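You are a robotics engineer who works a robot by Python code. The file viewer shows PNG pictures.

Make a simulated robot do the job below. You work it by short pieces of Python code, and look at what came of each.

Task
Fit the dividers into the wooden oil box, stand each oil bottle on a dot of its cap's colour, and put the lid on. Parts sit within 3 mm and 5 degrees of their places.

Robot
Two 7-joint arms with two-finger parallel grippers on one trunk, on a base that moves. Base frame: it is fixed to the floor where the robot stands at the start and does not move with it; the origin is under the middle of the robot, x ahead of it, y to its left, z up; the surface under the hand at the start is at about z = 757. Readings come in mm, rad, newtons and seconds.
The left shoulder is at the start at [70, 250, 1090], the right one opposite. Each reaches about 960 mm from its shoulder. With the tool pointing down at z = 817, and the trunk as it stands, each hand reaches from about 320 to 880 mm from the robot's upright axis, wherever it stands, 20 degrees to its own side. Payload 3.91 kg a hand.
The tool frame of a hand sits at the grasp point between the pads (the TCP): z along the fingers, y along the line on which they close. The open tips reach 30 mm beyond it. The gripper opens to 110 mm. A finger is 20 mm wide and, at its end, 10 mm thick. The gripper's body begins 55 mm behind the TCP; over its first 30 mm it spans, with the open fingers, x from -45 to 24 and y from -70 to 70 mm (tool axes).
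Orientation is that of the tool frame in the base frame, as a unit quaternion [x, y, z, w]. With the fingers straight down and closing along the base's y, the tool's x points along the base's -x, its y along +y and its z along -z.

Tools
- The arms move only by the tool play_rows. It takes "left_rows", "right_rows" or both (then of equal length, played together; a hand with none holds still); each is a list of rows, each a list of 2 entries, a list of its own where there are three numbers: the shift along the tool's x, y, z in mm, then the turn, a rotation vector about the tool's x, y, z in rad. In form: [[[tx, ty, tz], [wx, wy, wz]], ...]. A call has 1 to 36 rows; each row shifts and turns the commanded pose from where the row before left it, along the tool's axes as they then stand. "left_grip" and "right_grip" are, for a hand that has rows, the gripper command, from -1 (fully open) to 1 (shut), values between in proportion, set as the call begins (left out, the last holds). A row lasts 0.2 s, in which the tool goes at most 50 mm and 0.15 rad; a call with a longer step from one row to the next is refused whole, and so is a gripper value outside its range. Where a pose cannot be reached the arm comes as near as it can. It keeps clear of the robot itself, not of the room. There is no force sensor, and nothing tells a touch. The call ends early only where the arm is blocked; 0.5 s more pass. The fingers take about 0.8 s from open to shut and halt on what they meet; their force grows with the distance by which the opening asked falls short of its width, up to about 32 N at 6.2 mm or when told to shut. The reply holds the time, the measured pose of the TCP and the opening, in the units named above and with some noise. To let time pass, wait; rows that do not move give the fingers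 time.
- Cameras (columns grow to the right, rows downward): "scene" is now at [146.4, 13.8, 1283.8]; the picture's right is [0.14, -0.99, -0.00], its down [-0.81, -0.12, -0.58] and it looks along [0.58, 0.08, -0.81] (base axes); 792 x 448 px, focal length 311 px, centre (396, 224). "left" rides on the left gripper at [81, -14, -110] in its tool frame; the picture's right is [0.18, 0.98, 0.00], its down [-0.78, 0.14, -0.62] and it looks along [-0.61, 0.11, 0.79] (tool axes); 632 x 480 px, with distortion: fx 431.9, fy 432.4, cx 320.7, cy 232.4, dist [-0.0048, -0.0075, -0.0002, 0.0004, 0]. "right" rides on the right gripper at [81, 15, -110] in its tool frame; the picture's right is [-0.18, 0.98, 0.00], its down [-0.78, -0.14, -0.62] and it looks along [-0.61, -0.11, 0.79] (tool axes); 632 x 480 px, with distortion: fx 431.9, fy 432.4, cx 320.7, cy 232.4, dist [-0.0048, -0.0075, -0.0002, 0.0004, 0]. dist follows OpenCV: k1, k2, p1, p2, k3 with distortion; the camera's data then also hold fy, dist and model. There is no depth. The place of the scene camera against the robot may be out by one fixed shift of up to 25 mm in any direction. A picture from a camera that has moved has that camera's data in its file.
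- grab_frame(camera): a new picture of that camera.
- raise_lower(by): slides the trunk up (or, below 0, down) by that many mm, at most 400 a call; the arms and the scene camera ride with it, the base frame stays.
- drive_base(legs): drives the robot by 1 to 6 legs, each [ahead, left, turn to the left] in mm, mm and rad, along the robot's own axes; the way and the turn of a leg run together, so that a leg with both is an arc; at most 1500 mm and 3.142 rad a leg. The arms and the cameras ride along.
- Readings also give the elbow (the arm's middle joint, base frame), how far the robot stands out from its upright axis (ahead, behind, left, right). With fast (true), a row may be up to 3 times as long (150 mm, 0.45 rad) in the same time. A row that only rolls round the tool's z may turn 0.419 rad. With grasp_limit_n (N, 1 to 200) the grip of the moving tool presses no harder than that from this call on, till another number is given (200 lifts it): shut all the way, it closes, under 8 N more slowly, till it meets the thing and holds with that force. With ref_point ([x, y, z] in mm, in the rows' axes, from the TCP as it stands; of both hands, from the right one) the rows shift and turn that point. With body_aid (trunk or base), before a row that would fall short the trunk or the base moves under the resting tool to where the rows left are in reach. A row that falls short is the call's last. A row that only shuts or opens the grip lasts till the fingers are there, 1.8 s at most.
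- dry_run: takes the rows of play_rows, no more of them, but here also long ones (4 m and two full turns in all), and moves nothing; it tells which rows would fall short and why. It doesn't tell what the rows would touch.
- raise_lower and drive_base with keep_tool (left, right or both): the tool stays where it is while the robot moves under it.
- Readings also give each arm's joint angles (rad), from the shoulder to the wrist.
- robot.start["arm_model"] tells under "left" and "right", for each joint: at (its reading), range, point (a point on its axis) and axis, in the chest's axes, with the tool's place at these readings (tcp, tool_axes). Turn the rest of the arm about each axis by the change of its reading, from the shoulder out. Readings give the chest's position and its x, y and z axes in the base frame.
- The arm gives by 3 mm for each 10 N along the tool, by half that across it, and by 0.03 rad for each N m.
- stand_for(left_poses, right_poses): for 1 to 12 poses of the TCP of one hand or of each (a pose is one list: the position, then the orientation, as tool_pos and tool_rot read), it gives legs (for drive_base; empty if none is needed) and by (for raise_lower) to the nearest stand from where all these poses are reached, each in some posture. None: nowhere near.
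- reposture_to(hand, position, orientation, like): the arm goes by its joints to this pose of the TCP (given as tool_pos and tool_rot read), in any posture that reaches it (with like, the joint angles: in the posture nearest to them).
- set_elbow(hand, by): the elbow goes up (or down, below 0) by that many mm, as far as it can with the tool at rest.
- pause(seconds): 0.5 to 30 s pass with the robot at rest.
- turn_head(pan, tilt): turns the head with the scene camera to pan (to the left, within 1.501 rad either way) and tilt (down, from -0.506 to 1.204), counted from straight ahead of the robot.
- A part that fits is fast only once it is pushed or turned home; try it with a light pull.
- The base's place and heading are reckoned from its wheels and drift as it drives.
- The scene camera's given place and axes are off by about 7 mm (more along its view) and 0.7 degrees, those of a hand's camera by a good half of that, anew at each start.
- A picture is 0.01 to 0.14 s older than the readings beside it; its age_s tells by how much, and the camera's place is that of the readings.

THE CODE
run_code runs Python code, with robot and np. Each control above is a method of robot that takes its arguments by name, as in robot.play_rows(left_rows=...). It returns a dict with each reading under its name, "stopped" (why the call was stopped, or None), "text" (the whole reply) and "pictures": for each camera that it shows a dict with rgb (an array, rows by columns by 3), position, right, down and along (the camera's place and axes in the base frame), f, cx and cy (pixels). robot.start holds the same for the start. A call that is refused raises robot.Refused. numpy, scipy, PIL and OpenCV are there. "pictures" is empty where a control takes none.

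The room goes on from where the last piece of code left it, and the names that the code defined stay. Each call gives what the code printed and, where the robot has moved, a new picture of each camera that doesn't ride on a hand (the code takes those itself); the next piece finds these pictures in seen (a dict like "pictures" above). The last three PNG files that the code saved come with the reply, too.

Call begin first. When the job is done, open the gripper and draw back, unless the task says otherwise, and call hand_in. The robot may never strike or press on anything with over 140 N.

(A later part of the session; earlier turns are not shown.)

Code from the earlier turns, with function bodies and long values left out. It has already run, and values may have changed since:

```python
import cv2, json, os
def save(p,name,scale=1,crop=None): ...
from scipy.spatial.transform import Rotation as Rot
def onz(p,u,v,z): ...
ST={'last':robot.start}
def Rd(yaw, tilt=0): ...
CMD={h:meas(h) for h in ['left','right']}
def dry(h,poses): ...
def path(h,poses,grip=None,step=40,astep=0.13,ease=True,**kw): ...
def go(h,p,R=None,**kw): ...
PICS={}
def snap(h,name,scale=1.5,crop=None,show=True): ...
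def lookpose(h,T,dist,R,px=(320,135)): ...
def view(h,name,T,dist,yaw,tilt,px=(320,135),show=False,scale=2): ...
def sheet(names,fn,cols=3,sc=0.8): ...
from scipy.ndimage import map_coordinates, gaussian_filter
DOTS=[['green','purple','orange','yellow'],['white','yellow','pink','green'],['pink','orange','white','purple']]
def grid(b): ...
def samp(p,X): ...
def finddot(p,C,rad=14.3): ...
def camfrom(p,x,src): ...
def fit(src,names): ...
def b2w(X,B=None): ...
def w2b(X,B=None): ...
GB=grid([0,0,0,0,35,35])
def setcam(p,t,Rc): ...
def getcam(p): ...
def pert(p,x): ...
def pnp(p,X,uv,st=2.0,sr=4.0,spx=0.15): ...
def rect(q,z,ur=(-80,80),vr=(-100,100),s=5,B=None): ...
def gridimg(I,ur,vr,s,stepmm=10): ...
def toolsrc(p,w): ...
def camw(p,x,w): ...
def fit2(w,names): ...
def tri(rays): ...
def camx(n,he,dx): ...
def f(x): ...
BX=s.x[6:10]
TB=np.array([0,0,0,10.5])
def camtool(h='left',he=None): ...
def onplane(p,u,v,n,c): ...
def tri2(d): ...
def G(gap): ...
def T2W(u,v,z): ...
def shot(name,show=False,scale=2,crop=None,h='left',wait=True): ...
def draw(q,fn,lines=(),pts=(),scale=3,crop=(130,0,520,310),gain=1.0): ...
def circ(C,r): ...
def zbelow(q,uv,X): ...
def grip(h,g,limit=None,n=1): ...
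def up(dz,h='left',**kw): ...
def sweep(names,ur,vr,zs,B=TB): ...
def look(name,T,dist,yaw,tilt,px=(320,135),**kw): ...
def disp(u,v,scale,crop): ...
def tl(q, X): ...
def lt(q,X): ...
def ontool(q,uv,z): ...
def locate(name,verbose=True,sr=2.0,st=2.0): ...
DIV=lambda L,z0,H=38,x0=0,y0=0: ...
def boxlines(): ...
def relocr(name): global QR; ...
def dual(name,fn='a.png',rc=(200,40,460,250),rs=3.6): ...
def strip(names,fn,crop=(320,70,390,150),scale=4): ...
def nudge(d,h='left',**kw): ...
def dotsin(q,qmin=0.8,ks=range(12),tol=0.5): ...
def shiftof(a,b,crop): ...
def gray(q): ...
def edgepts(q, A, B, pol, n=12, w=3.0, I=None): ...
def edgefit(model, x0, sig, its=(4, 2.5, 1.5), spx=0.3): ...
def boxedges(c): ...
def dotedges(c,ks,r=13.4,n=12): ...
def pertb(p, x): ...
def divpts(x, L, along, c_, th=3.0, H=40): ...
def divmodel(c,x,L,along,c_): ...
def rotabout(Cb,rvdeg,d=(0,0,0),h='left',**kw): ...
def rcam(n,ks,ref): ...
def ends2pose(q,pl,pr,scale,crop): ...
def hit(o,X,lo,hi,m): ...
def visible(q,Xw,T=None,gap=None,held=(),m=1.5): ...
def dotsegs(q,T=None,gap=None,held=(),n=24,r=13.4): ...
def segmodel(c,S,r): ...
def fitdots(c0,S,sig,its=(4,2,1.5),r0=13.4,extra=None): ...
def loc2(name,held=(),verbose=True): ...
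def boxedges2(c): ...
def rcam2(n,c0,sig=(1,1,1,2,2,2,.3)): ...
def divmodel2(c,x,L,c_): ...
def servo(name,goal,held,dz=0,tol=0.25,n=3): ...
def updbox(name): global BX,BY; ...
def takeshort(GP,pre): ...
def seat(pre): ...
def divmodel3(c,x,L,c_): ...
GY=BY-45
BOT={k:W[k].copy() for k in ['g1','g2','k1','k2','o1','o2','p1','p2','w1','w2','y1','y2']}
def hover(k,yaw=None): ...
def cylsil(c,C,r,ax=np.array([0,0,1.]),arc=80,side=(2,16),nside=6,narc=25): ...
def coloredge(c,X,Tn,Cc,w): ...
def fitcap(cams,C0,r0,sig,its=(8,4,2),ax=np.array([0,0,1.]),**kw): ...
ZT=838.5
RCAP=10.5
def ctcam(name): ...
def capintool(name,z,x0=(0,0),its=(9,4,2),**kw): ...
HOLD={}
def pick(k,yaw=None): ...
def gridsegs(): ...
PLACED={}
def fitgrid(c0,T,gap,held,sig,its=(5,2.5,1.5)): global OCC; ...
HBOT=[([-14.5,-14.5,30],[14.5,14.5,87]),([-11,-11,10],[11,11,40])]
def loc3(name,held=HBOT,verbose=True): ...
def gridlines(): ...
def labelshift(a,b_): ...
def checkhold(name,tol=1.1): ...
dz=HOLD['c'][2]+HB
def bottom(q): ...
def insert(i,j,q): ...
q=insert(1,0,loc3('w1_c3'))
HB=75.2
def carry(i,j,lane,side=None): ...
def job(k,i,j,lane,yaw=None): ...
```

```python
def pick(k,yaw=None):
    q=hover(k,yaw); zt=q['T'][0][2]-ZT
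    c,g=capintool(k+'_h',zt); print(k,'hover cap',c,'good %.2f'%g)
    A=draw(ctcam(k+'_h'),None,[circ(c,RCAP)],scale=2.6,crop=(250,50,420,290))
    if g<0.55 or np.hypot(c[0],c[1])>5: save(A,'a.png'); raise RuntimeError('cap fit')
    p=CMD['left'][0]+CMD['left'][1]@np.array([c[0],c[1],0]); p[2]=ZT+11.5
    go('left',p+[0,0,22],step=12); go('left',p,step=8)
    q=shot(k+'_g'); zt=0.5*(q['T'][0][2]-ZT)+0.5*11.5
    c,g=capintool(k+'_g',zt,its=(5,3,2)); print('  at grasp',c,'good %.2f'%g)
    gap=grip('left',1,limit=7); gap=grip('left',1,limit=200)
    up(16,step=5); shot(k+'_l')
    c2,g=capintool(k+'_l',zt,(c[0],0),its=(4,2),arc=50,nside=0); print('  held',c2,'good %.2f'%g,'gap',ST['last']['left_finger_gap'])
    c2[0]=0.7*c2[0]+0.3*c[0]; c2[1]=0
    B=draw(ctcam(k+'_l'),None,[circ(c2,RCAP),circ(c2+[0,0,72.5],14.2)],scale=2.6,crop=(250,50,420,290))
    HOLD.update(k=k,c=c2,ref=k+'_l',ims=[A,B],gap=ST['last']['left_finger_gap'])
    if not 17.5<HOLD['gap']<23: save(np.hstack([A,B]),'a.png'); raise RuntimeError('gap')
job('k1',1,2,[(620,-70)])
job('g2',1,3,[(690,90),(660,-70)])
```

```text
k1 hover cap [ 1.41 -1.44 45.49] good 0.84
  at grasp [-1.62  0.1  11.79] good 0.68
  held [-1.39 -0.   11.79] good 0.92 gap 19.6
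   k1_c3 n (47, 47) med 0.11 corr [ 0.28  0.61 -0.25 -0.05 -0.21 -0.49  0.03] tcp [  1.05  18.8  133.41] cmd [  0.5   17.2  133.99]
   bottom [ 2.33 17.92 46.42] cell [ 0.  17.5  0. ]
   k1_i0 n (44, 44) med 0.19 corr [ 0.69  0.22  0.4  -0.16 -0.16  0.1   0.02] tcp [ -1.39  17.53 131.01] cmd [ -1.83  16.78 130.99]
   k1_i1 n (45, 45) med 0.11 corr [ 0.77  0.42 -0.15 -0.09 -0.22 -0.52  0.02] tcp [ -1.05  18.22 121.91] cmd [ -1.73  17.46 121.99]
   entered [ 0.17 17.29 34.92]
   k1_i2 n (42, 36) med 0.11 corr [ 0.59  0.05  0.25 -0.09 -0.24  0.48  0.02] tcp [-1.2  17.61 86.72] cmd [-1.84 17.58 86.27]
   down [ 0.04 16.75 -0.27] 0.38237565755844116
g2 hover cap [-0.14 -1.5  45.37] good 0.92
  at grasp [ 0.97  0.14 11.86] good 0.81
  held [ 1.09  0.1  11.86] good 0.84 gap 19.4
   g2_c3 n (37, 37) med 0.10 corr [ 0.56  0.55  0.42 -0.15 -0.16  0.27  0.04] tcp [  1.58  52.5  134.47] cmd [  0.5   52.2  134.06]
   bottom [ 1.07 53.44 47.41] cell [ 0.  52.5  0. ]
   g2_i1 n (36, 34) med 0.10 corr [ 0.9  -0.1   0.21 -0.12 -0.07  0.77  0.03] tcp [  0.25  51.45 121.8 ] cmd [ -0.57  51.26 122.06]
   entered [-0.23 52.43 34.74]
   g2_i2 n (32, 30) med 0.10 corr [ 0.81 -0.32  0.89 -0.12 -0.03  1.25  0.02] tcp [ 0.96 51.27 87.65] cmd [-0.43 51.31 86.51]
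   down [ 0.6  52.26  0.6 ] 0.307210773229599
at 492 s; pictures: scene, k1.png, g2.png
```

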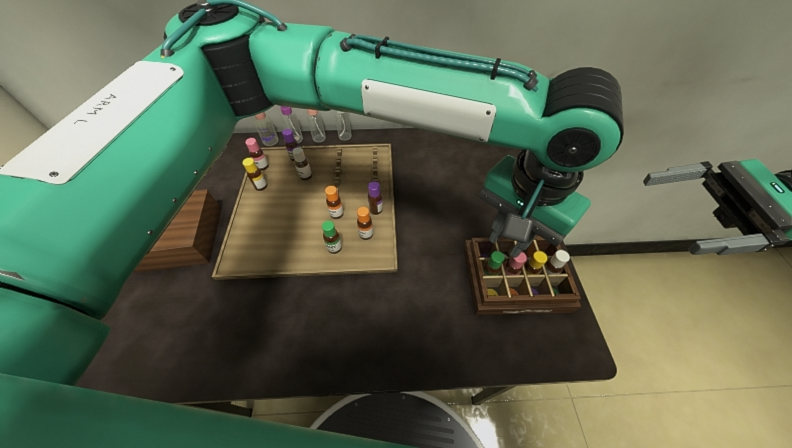

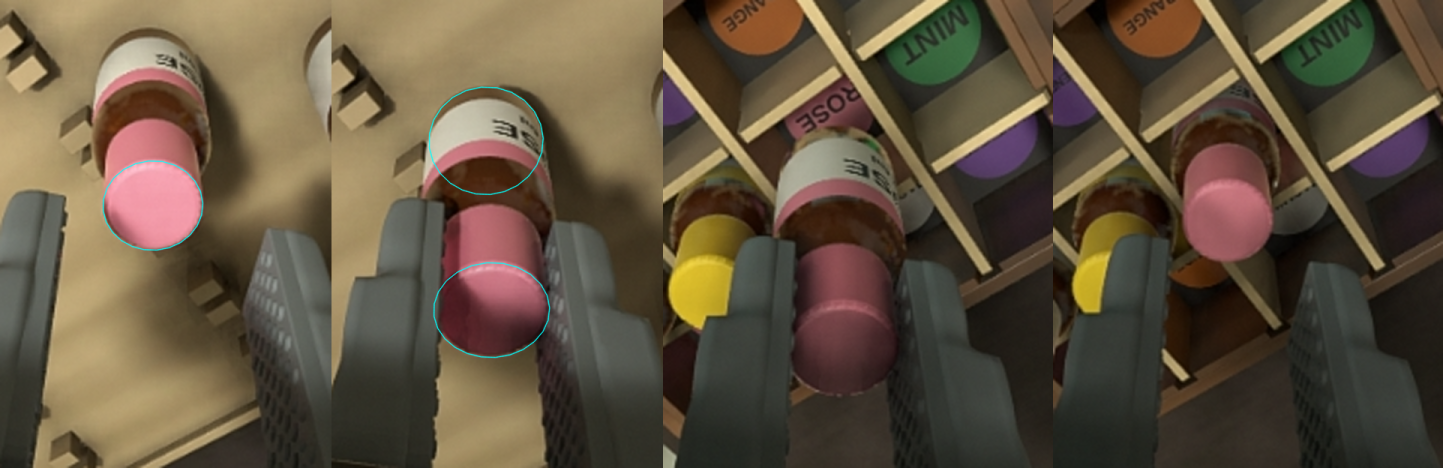

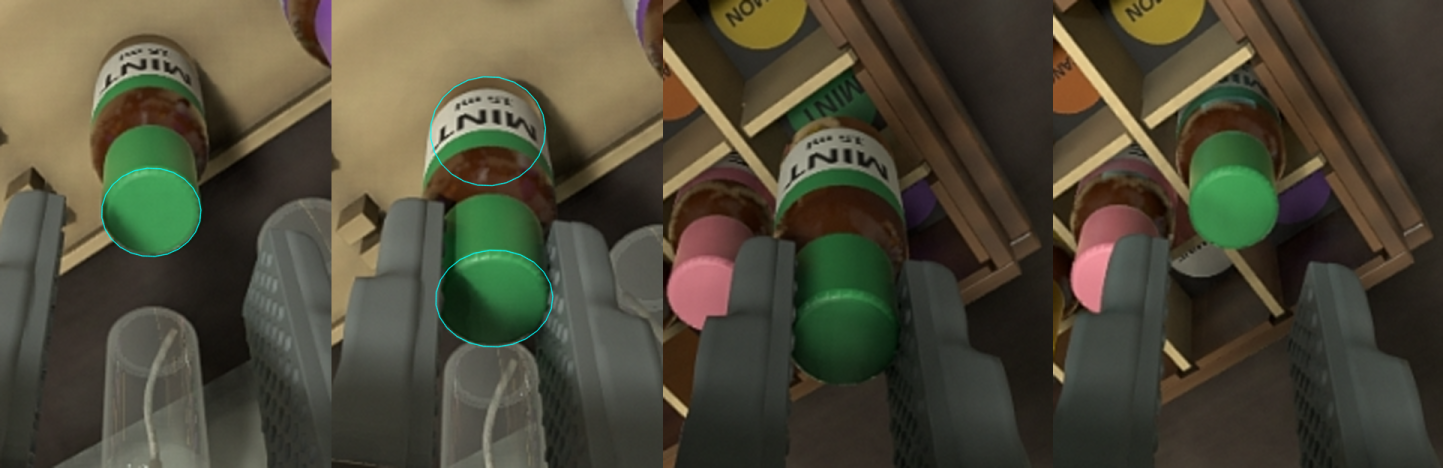

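```python
def lanecheck(k,lane):
    P=[w2b(BOT[k],TB)[:2]]+[np.array(p,float) for p in lane]; m=1e9
    for o in BOT:
        if o==k or o in PLACED.values(): continue
        X=w2b(BOT[o],TB)[:2]
        for a,c in zip(P[:-1],P[1:]):
            t=np.clip((X-a)@(c-a)/((c-a)@(c-a)),0,1); m=min(m,np.linalg.norm(a+t*(c-a)-X))
    print(k,'lane clearance %.0f'%m); assert m>44
L=[(662,218),(590,195),(602,60),(610,-70)]
lanecheck('k2',L); job('k2',2,0,L)
L=[(598,70),(610,-70)]
lanecheck('o2',L); job('o2',2,1,L)
```

```text
k2 lane clearance 48
k2 hover cap [ 2.39 -0.55 46.55] good 0.81
  at grasp [ 0.79  0.03 12.21] good 0.81
  held [-1.43  0.56 12.21] good 0.88 gap 19.5
   k2_c3 n (9, 23) med 0.09 corr [ 0.44  0.02 -0.29 -0.01  0.02 -0.74  0.03] tcp [ 36.96 -52.93 134.89] cmd [ 35.5  -52.8  134.41]
   bottom [ 37.49 -53.4   47.48] cell [ 35.  -52.5   0. ]
   k2_i0 n (11, 25) med 0.09 corr [ 0.82  0.48 -0.36 -0.03  0.02 -0.75  0.03] tcp [ 34.17 -52.63 131.65] cmd [ 33.01 -51.9  131.41]
   k2_i1 n (11, 25) med 0.07 corr [ 0.67 -0.45  0.2  -0.02 -0.    0.06  0.01] tcp [ 34.24 -52.02 122.84] cmd [ 33.22 -51.4  122.41]
   entered [ 34.81 -52.5   35.43]
   k2_i2 n (13, 26) med 0.09 corr [ 0.66  0.12  0.22 -0.02  0.01 -0.53  0.01] tcp [ 34.38 -51.64  86.77] cmd [ 33.33 -51.4   86.18]
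   down [ 34.99 -52.09  -0.64] 0.3654268682003021
o2 lane clearance 57
o2 hover cap [ 3.06 -1.33 46.74] good 0.86
  at grasp [-1.07 -0.97 12.04] good 0.78
  held [-1.17 -0.13 12.04] good 1.00 gap 19.4
   o2_c3 n (20, 29) med 0.09 corr [ 0.41 -0.28 -0.12 -0.01 -0.02 -0.35  0.02] tcp [ 37.06 -19.22 133.73] cmd [ 35.5  -17.8  134.24]
   bottom [ 38.16 -19.85  46.49] cell [ 35.  -17.5   0. ]
   o2_i0 n (23, 28) med 0.09 corr [ 0.98 -0.23  0.14 -0.02 -0.04 -0.09  0.02] tcp [ 34.47 -16.72 131.31] cmd [ 32.34 -15.45 131.24]
   o2_i1 n (22, 28) med 0.09 corr [ 1.35 -0.7  -0.18 -0.01 -0.03 -0.69  0.02] tcp [ 33.44 -17.19 122.66] cmd [ 31.93 -15.58 122.24]
   entered [ 34.53 -17.81  35.42]
   o2_i2 n (23, 34) med 0.11 corr [ 1.23 -0.11  0.64 -0.05 -0.    0.35  0.02] tcp [ 34.3  -16.53  86.9 ] cmd [ 32.22 -15.4   86.03]
   down [ 35.4  -17.12  -0.34] 0.3647827208042145
at 567 s; pictures: scene, k2.png, o2.png
```

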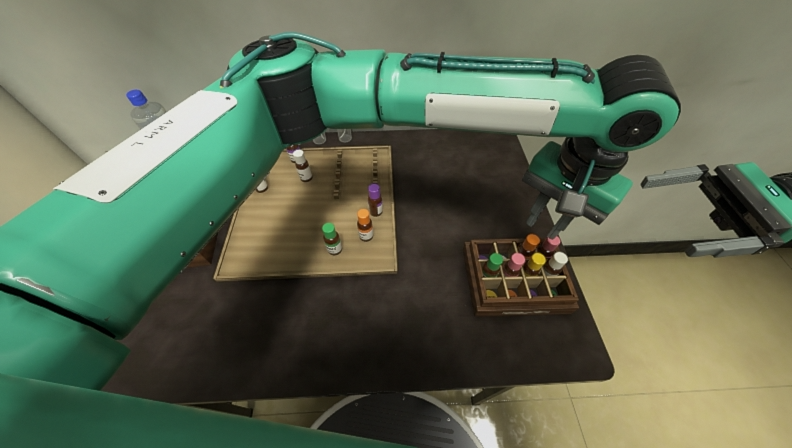

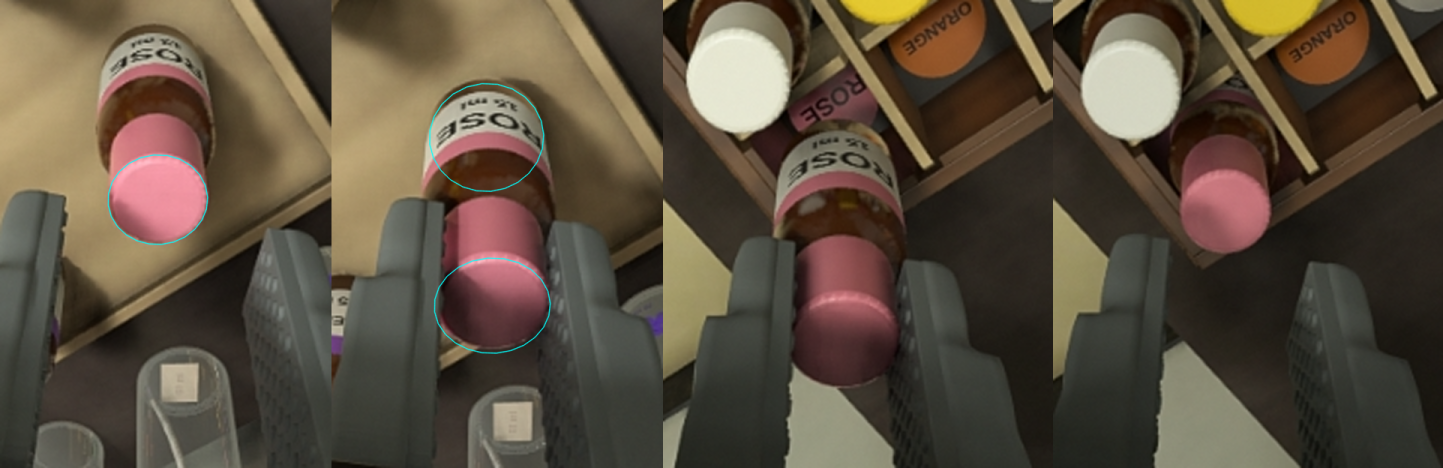

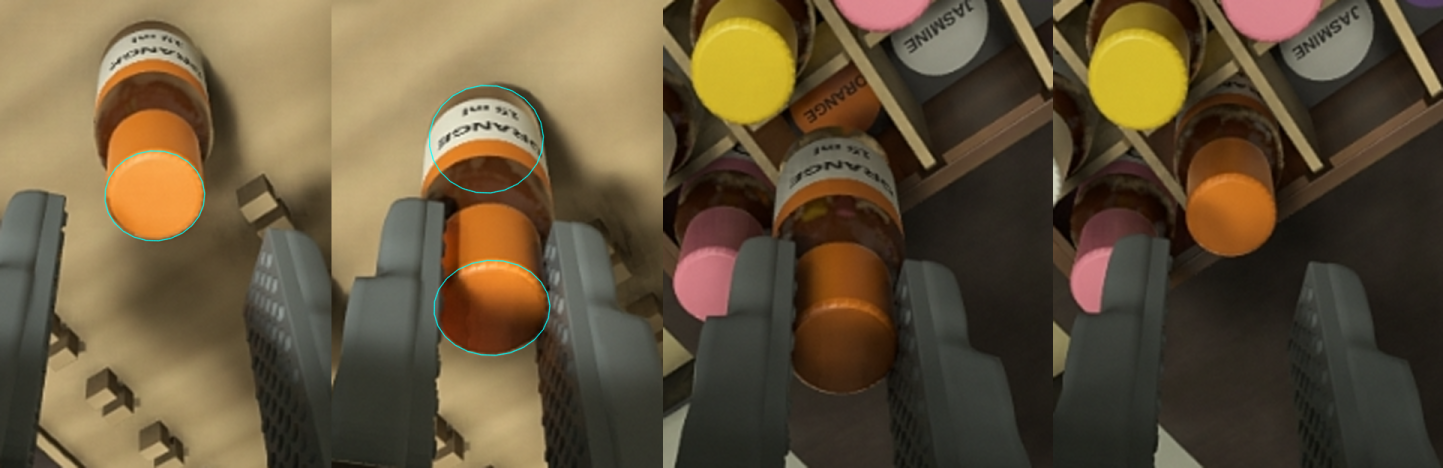

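```python
def carry(i,j,lane,side=None):
    k=HOLD['k']; dz=HOLD['c'][2]+HB; C=GB[i*4+j]; R=Rd(GY)
    side=side or (-1 if i==0 else 1)
    zl=CMD['left'][0][2]
    ps=[(T2W(u,v,zl),R) for (u,v) in lane]
    if ps: path('left',ps,step=20)
    checkhold(k+'_c0')
    zl=765+dz; S=b2w([side*92,C[1],0]); S[2]=zl; E=b2w([side*92,115,0]); E[2]=zl
    path('left',[(E,R),(S,R)],step=20)
    checkhold(k+'_c1')
    go('left',b2w([side*92,C[1],47+dz]),step=15)
    checkhold(k+'_c2')
    go('left',b2w([C[0]+AB[0],C[1]+AB[1],47+dz])-R@np.array([HOLD['c'][0],0,0]),step=12)
    checkhold(k+'_c3')
    q=loc3(k+'_c3'); print('   bottom',bottom(q),'cell',C)
    return q
AB=(-1.2,0.4)
L=[(630,60),(615,-70)]
lanecheck('w2',L); job('w2',2,2,L)
L=[(660,120),(615,-70)]
lanecheck('p2',L); job('p2',2,3,L)
```

```text
w2 lane clearance 69
w2 hover cap [ 2.84 -1.13 46.13] good 0.76
  at grasp [ 0.17  0.48 12.05] good 0.89
  held [ 0.74  0.54 12.05] good 0.76 gap 19.9
   w2_c3 n (31, 28) med 0.11 corr [ 1.45  0.27  0.38 -0.04 -0.05  0.18  0.01] tcp [ 37.54  16.12 134.12] cmd [ 34.2   17.5  134.25]
   bottom [37.23 16.85 46.87] cell [35.  17.5  0. ]
   w2_i0 n (33, 29) med 0.12 corr [ 1.78  0.06 -0.03 -0.01 -0.08 -0.28  0.02] tcp [ 34.96  16.66 132.01] cmd [ 31.97  18.15 131.25]
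   w2_i1 n (33, 29) med 0.11 corr [ 1.26 -0.46 -0.05 -0.01 -0.08 -0.55  0.02] tcp [ 34.88  16.45 122.93] cmd [ 32.21  18.26 122.25]
   entered [34.57 17.15 35.68]
   w2_i2 n (33, 27) med 0.10 corr [ 1.27 -0.56 -0.04 -0.09 -0.09  0.06  0.01] tcp [34.14 16.8  87.17] cmd [32.47 18.47 85.78]
   down [33.95 17.4  -0.09] 0.6442732214927673
p2 lane clearance 84
p2 hover cap [ 3.88 -1.6  46.21] good 0.92
  at grasp [-0.46 -0.01 12.08] good 0.68
  held [-0.73 -0.2  12.08] good 1.00 gap 19.6
   p2_c3 n (43, 30) med 0.11 corr [ 1.01 -0.86  0.54 -0.04 -0.08  1.49  0.02] tcp [ 35.34  51.89 135.06] cmd [ 33.34  53.36 134.28]
   bottom [35.81 51.51 47.78] cell [35.  52.5  0. ]
   p2_i1 n (43, 31) med 0.11 corr [ 1.79 -0.12  1.32 -0.02 -0.1   1.5   0.02] tcp [ 35.19  53.26 122.95] cmd [ 32.53  54.35 122.28]
   entered [35.63 52.93 35.68]
   p2_i2 n (40, 30) med 0.08 corr [ 0.82 -0.4   0.92 -0.1  -0.03  1.49  0.03] tcp [34.63 53.3  87.96] cmd [32.16 54.09 85.8 ]
   down [35.1  52.96  0.68] 0.40763500332832336
at 638 s; pictures: scene, w2.png, p2.png
```

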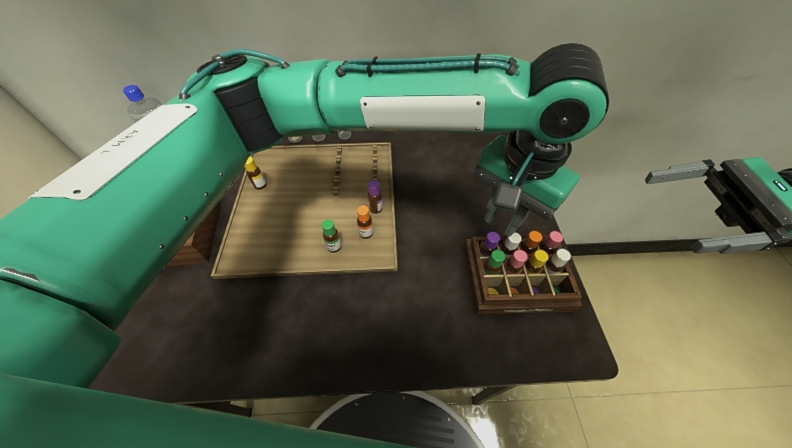

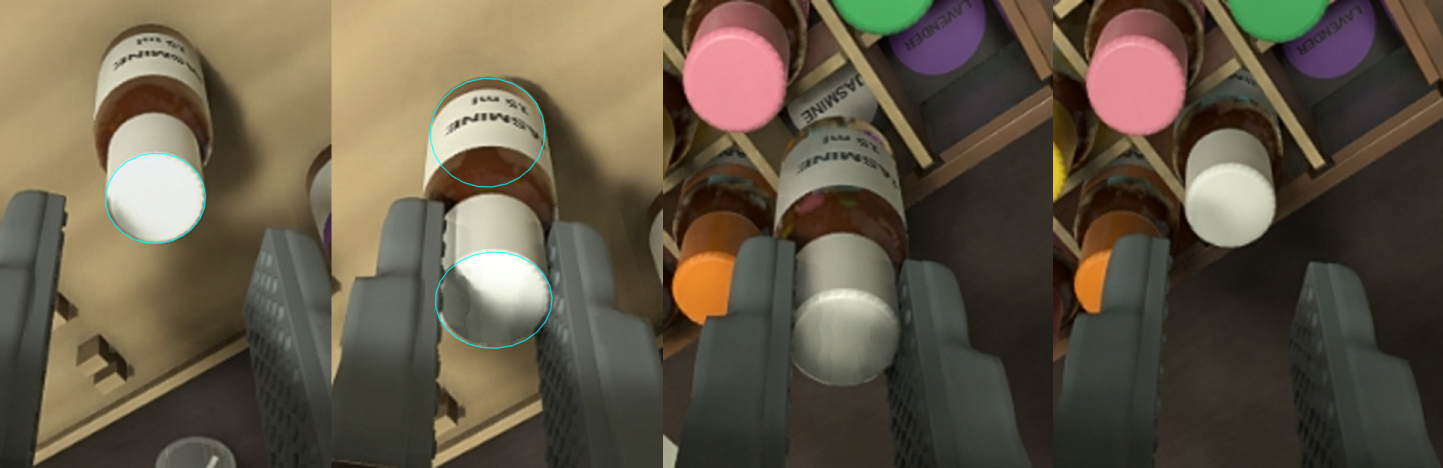

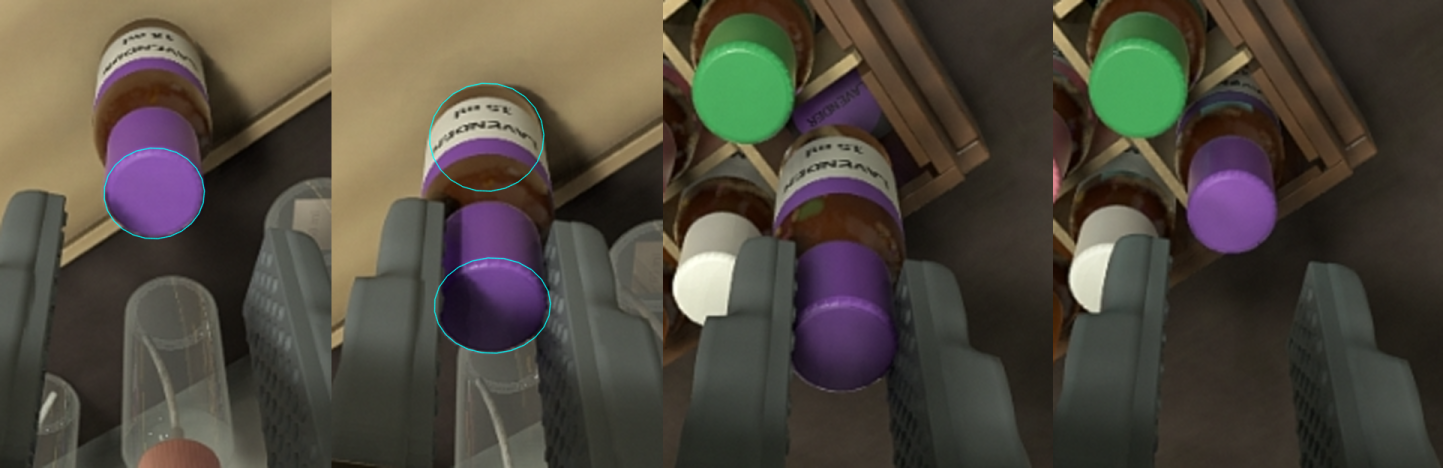

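```python
R=Rd(GY)
t=dry('left',[(BOT['g1']+[0,0,70],R),(T2W(430,-70,866),R),(b2w([-92,115,88]),R),(b2w([-92,-52.5,88]),R),(b2w([-92,-52.5,135]),R),(b2w([-35,-52.5,135]),R),(b2w([-35,-52.5,86]),R)])
print(t)
if 'every row' in t:
    AB=(-0.5,0.3)
    L=[(432,50),(430,-70)]
    lanecheck('g1',L); job('g1',0,0,L)
    L=[(530,-70),(430,-85)]
    lanecheck('p1',L); job('p1',0,1,L)
```

```text
every row is in reach
g1 lane clearance 55
g1 hover cap [ 2.62 -1.63 45.37] good 0.78
  at grasp [ 1.73 -0.91 12.08] good 0.76
  held [ 0.58  0.2  12.08] good 0.96 gap 19.6
   g1_c3 n (25, 55) med 0.20 corr [ 1.61 -0.77  0.57 -0.25 -0.01 -2.23  0.  ] tcp [-32.85 -55.39 135.58] cmd [-34.85 -52.85 134.28]
   bottom [-33.39 -54.37  48.3 ] cell [-35.  -52.5   0. ]
   g1_i0 n (27, 52) med 0.19 corr [ 1.47 -0.16  0.65 -0.28 -0.02 -2.2   0.02] tcp [-34.31 -53.51 132.57] cmd [-36.45 -50.98 131.28]
   g1_i1 n (29, 53) med 0.19 corr [ 1.47 -0.37  0.4  -0.32 -0.04 -2.31  0.02] tcp [-33.94 -52.89 123.16] cmd [-36.57 -50.98 122.28]
   entered [-34.52 -51.89  35.88]
   g1_i2 n (28, 47) med 0.17 corr [ 1.15 -0.48  0.42 -0.39 -0.01 -0.62  0.02] tcp [-34.81 -52.92  87.15] cmd [-36.86 -51.34  85.59]
   down [-35.36 -51.88  -0.12] 0.29616779088974
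p1 lane clearance 63
p1 hover cap [ 3.48 -3.53 45.42] good 0.70
  at grasp [ 0.23  1.55 12.07] good 0.81
  held [-0.04 -0.44 12.07] good 0.84 gap 19.5
   p1_c3 n (20, 45) med 0.11 corr [ 1.39  0.11  0.41 -0.07 -0.02 -1.48  0.01] tcp [-34.03 -18.24 134.91] cmd [-35.47 -17.23 134.27]
   bottom [-34.06 -17.92  47.64] cell [-35.  -17.5   0. ]
   p1_i1 n (20, 43) med 0.11 corr [ 1.47 -0.53  0.31 -0.08 -0.02 -2.1  -0.  ] tcp [-33.99 -18.78 123.3 ] cmd [-36.41 -16.81 122.27]
   entered [-34.01 -18.43  36.03]
   p1_i2 n (20, 35) med 0.15 corr [ 1.07 -1.01  0.25 -0.12 -0.03 -2.44 -0.  ] tcp [-34.42 -18.97  86.96] cmd [-36.83 -16.39  85.45]
   down [-34.57 -18.76  -0.31] 0.2502014636993408
at 705 s; pictures: scene, g1.png, p1.png
```

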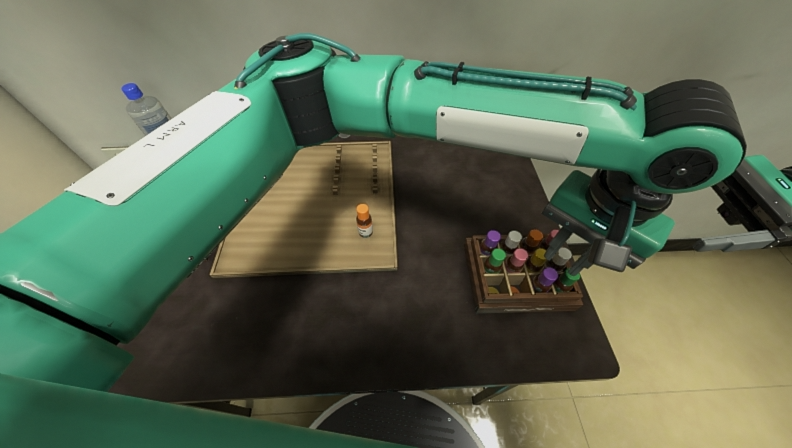

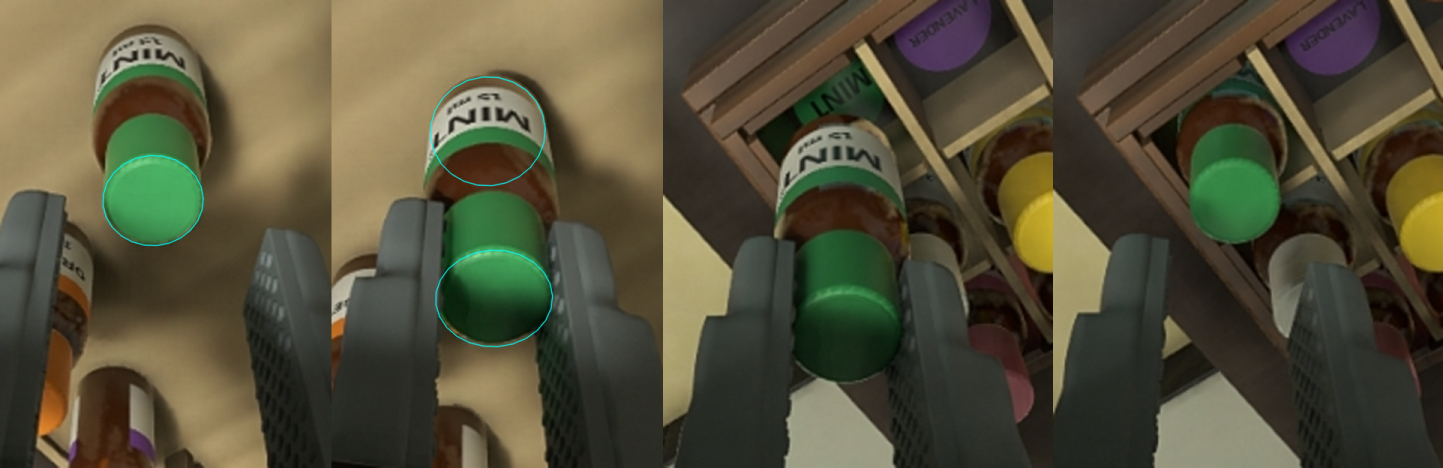

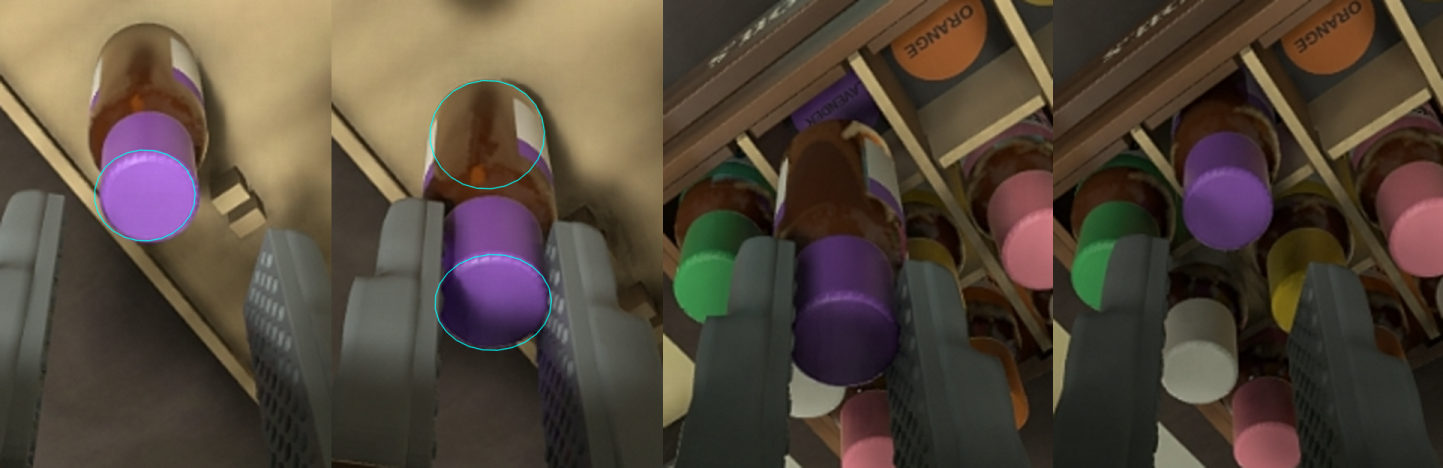

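```python
AB=(-1.8,1.5)
for k in ['o1','y2']: BOT[k]=BOT[k]+Rd(GY)@np.array([2.5,-1.2,0])
L=[(450,-70)]
lanecheck('o1',L); job('o1',0,2,L)
L=[(500,100),(440,-70)]
lanecheck('y2',L); job('y2',0,3,L)
```

```text
o1 lane clearance 265
o1 hover cap [ 1.01 -0.9  46.26] good 0.78
  at grasp [ 0.12  0.11 12.13] good 0.86
  held [ 0.35 -0.76 12.13] good 0.72 gap 19.4
   o1_c3 n (10, 15) med 0.10 corr [ 1.52 -0.99 -0.04  0.01 -0.02 -2.55 -0.01] tcp [-35.11  15.46 135.01] cmd [-36.6   18.8  134.33]
   bottom [-35.23  15.79  47.68] cell [-35.   17.5   0. ]
   o1_i0 n (10, 13) med 0.11 corr [ 1.31 -1.11 -0.04  0.01 -0.02 -1.61 -0.  ] tcp [-34.28  17.89 131.86] cmd [-36.38  20.51 131.33]
   o1_i1 n (10, 12) med 0.12 corr [ 0.97 -1.32 -0.01  0.01 -0.02 -2.1   0.  ] tcp [-34.96  16.67 123.46] cmd [-36.89  19.96 122.33]
   entered [-35.05  16.94  36.12]
   o1_i2 n (10, 3) med 0.08 corr [ 1.84 -1.07  0.06  0.01 -0.01 -0.92  0.  ] tcp [-34.96  17.39  87.12] cmd [-36.86  20.29  85.41]
   down [-35.    17.69  -0.21] 0.36489373445510864
y2 lane clearance 1000000000
y2 hover cap [ 2.58  3.7  47.01] good 0.84
  at grasp [ 0.57  0.4  12.44] good 0.76
  held [ 0.31 -0.25 12.44] good 0.96 gap 19.6
hold changed y2_c1 [ 2.2 -0.4] 0.6924299001693726 19.6
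Traceback (most recent call last):
  File "code82", line 7, in <module>
    lanecheck('y2',L); job('y2',0,3,L)
                       ~~~^^^^^^^^^^^^
  File "code77", line 20, in job
    pick(k,yaw); q=carry(i,j,lane); insert(i,j,q)
                   ~~~~~^^^^^^^^^^
  File "code80", line 11, in carry
    checkhold(k+'_c1')
    ~~~~~~~~~^^^^^^^^^
  File "code75", line 11, in checkhold
    print('hold changed',name,s_,g,gap); save(np.hstack([draw(ctcam(n),None,[circ(HOLD['c'],RCAP)],scale=2.6,crop=(200,0,470,290)) for n in (HOLD['ref'],name)]),'a.png'); raise RuntimeError('hold')
                                                                                                                                                                           ^^^^^^^^^^^^^^^^^^^^^^^^^^
RuntimeError: hold
at 761 s; pictures: scene, o1.png, a.png
```

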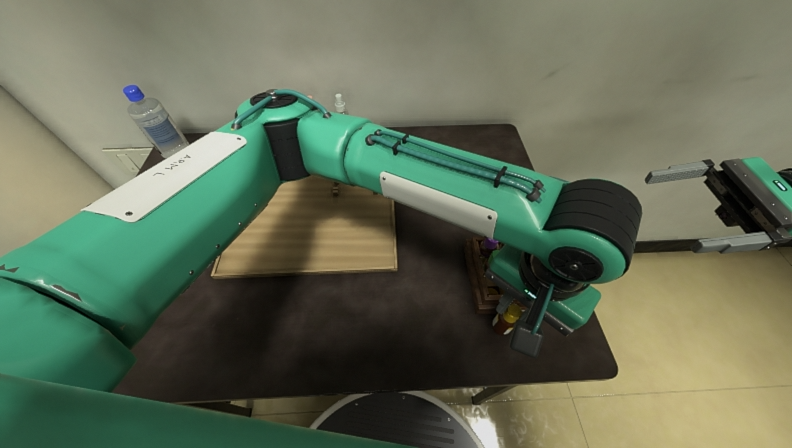

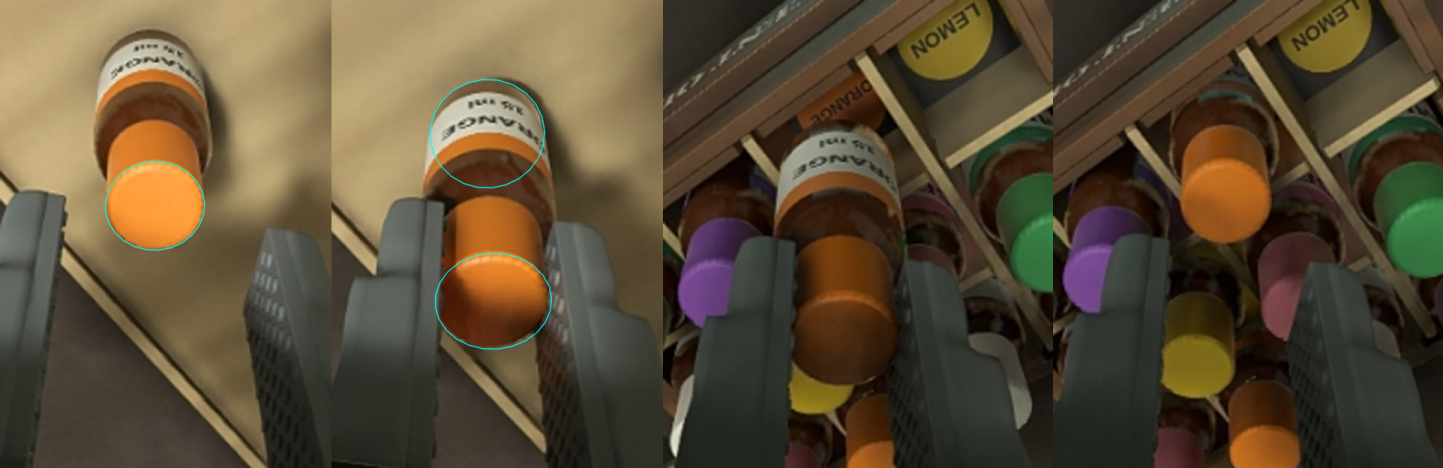

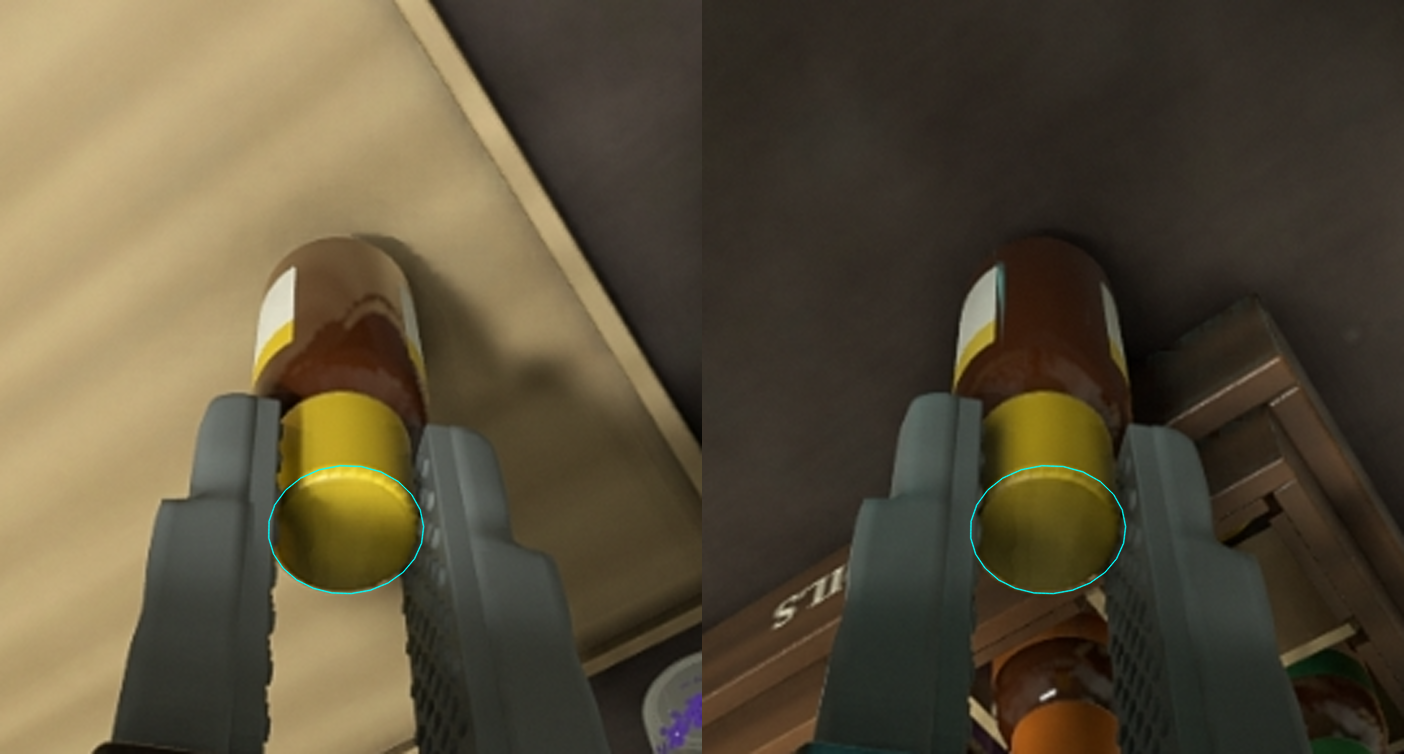

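```python
HOLD['ref']='y2_c1'; dz=HOLD['c'][2]+HB; C=GB[3]; R=Rd(GY)
go('left',b2w([-92,C[1],47+dz]),step=15)
shot('y2_c2'); print(labelshift('y2_c1','y2_c2'),ST['last']['left_finger_gap'])
go('left',b2w([C[0]-1.9,C[1]+2.6,47+dz])-R@np.array([HOLD['c'][0],0,0]),step=12)
shot('y2_c3'); print(labelshift('y2_c1','y2_c3'),ST['last']['left_finger_gap'])
q=loc3('y2_c3'); print(bottom(q),C)
inner=b2w([[51,68.5,40],[-51,68.5,40],[-51,-68.5,40]])
draw(q,'a.png',gridlines()+boxlines()+[inner,circ(tl(q,HOLD['c']+[0,0,73]),14.2)],scale=4,crop=(190,20,500,260),gain=1.7)
```

```text
(array([ 0.2, -0.4]), 0.5858282446861267) 19.6
(array([0.2, 0. ]), 0.9561861753463745) 19.6
   y2_c3 n 0 med 9.00 corr [0. 0. 0. 0. 0. 0. 0.] tcp [-35.21  52.54 135.28] cmd [-36.63  54.83 134.64]
[-35.25  52.97  47.65] [-35.   52.5   0. ]
at 766 s; pictures: scene, a.png
```

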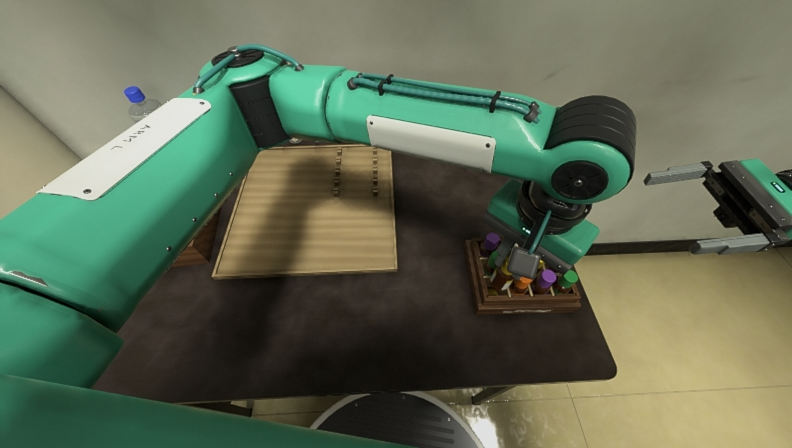

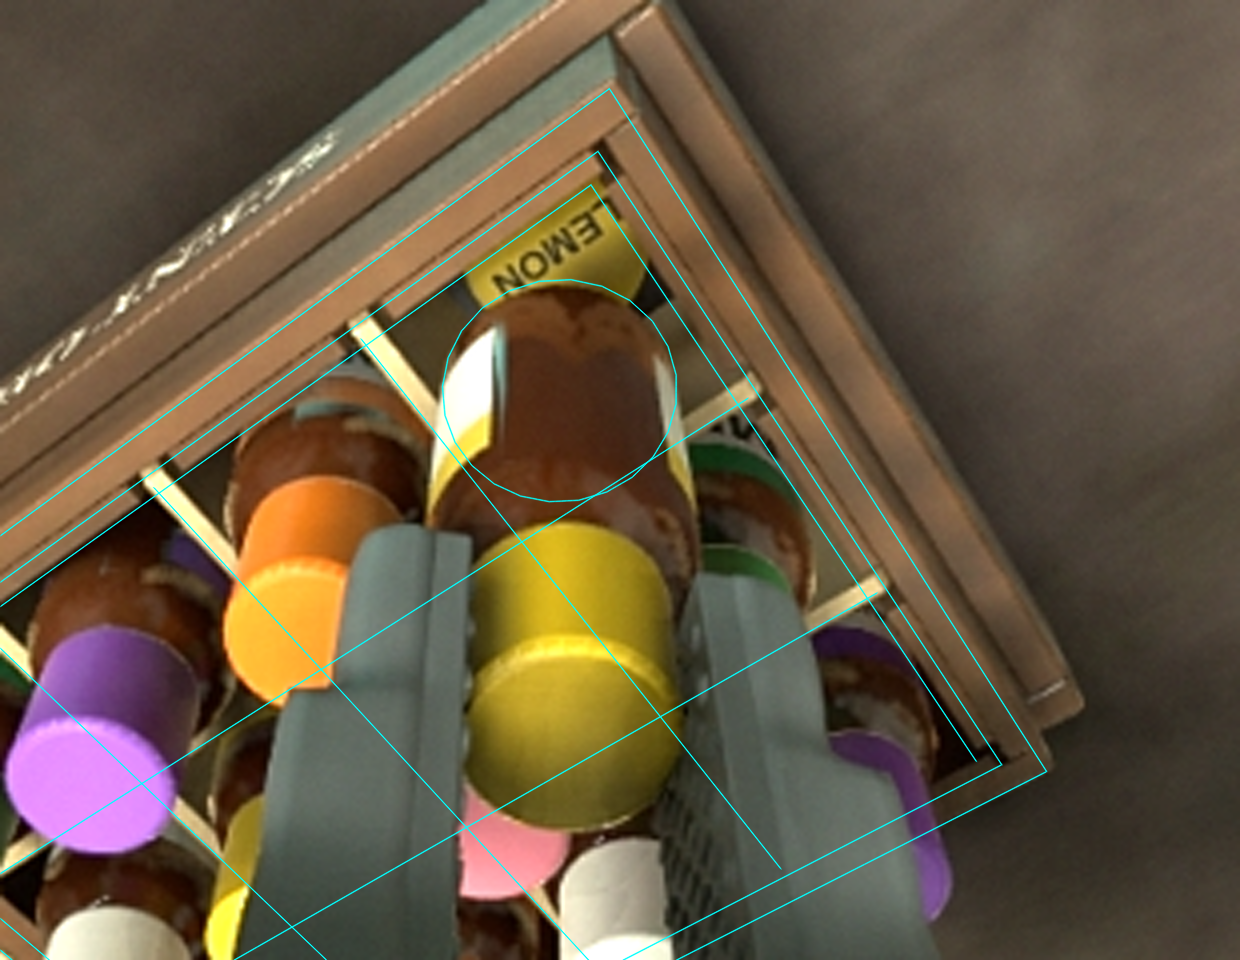

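```python
pts=[((362,319),(-52.8,34.7)),((153,473),(-52.8,-0.2)),((757,380),(-17.4,70)),((881,582),(17.25,70)),((604,139),(-53.7,71.3))]
d=np.array([w2b(onz(q,*disp(*uv,4,(190,20)),BX[2]+40))[:2]-np.array(X) for uv,X in pts]); print(d,d.mean(0))
b_=bottom(q); b_[:2]-=d.mean(0); e=C-b_; print(b_,e)
nudge([e[0],e[1],-3],step=3)
q=shot('y2_i0'); print(bottom(q)[:2]-d.mean(0))
nudge([0,0,-9],step=2)
q=shot('y2_i1'); print(labelshift('y2_c3','y2_i1'),q['T'][0]-CMD['left'][0],bottom(q))
save(np.hstack([draw(PICS[n],None,scale=3.3,crop=(240,30,440,260),gain=1.7) for n in ('y2_i0','y2_i1')]),'a.png')
```

```text
[[-1.04  1.7 ]
 [-0.71  1.34]
 [-1.36  2.19]
 [-1.11  1.26]
 [-0.67  1.36]] [-0.98  1.57]
[-34.27  51.4   47.65] [ -0.73   1.1  -47.65]
[-35.18  52.48]
(array([0. , 0.2]), 0.914485514163971) [ 2.72 -2.09 -0.57] [-35.12  53.79  34.43]
at 769 s; pictures: scene, a.png
```

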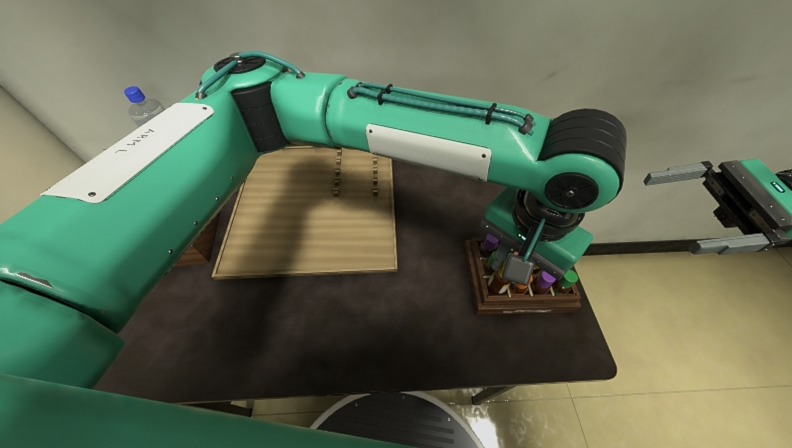

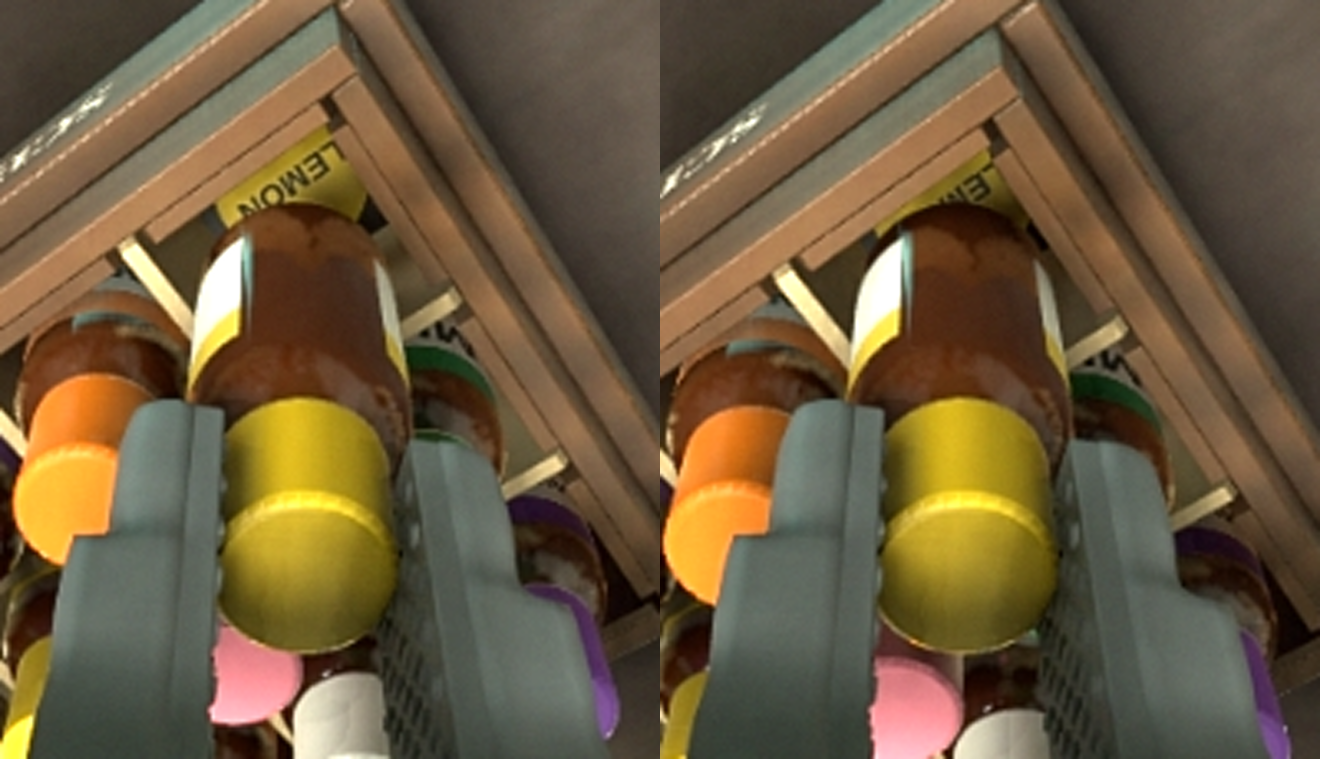

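```python
nudge([0,0,-31],step=6); nudge([0,0,-4.6],step=2)
q=shot('y2_i2'); print(bottom(q),q['T'][0]-CMD['left'][0])
assert bottom(q)[2]<2
grip('left',G(26)); up(30,step=8); up(45,step=15); PLACED[(0,3)]='y2'
rec=[n for n in PICS if n[:2] in ('o1','y2','p1','g1') and 'cp' in PICS[n] and PICS[n].get('hand')=='left']
dd=np.array([toolsrc(PICS[n],(1,1,0))[0]-PICS[n]['cp'] for n in rec]); dr=np.array([Rot.from_matrix(toolsrc(PICS[n],(1,1,0))[1]@PICS[n]['cR'].T).as_rotvec()*1000 for n in rec])
print(len(rec),dd.mean(0),dd.std(0),dr.mean(0),dr.std(0))
CMD['left']=(CMD['left'][0]+dd.mean(0),Rot.from_rotvec(dr.mean(0)/1000).as_matrix()@CMD['left'][1])
grip('left',G(110)); up(40)
qa=look('v0',b2w([0,0,50]),290,10,22,px=(325,125),show=True)
qb=look('v1',b2w([0,0,50]),290,10,0,px=(325,135))
qc=look('v2',b2w([0,0,50]),290,-79,15,px=(325,140),show=True)
```

```text
[-36.39  53.67  -0.04] [ 1.63 -2.29  0.56]
42 [ 2.3  -2.39  1.18] [0.91 1.03 0.84] [ 3.77 -1.18 -2.56] [1.88 1.78 0.61]
at 786 s; pictures: scene, v0.png, v2.png
```

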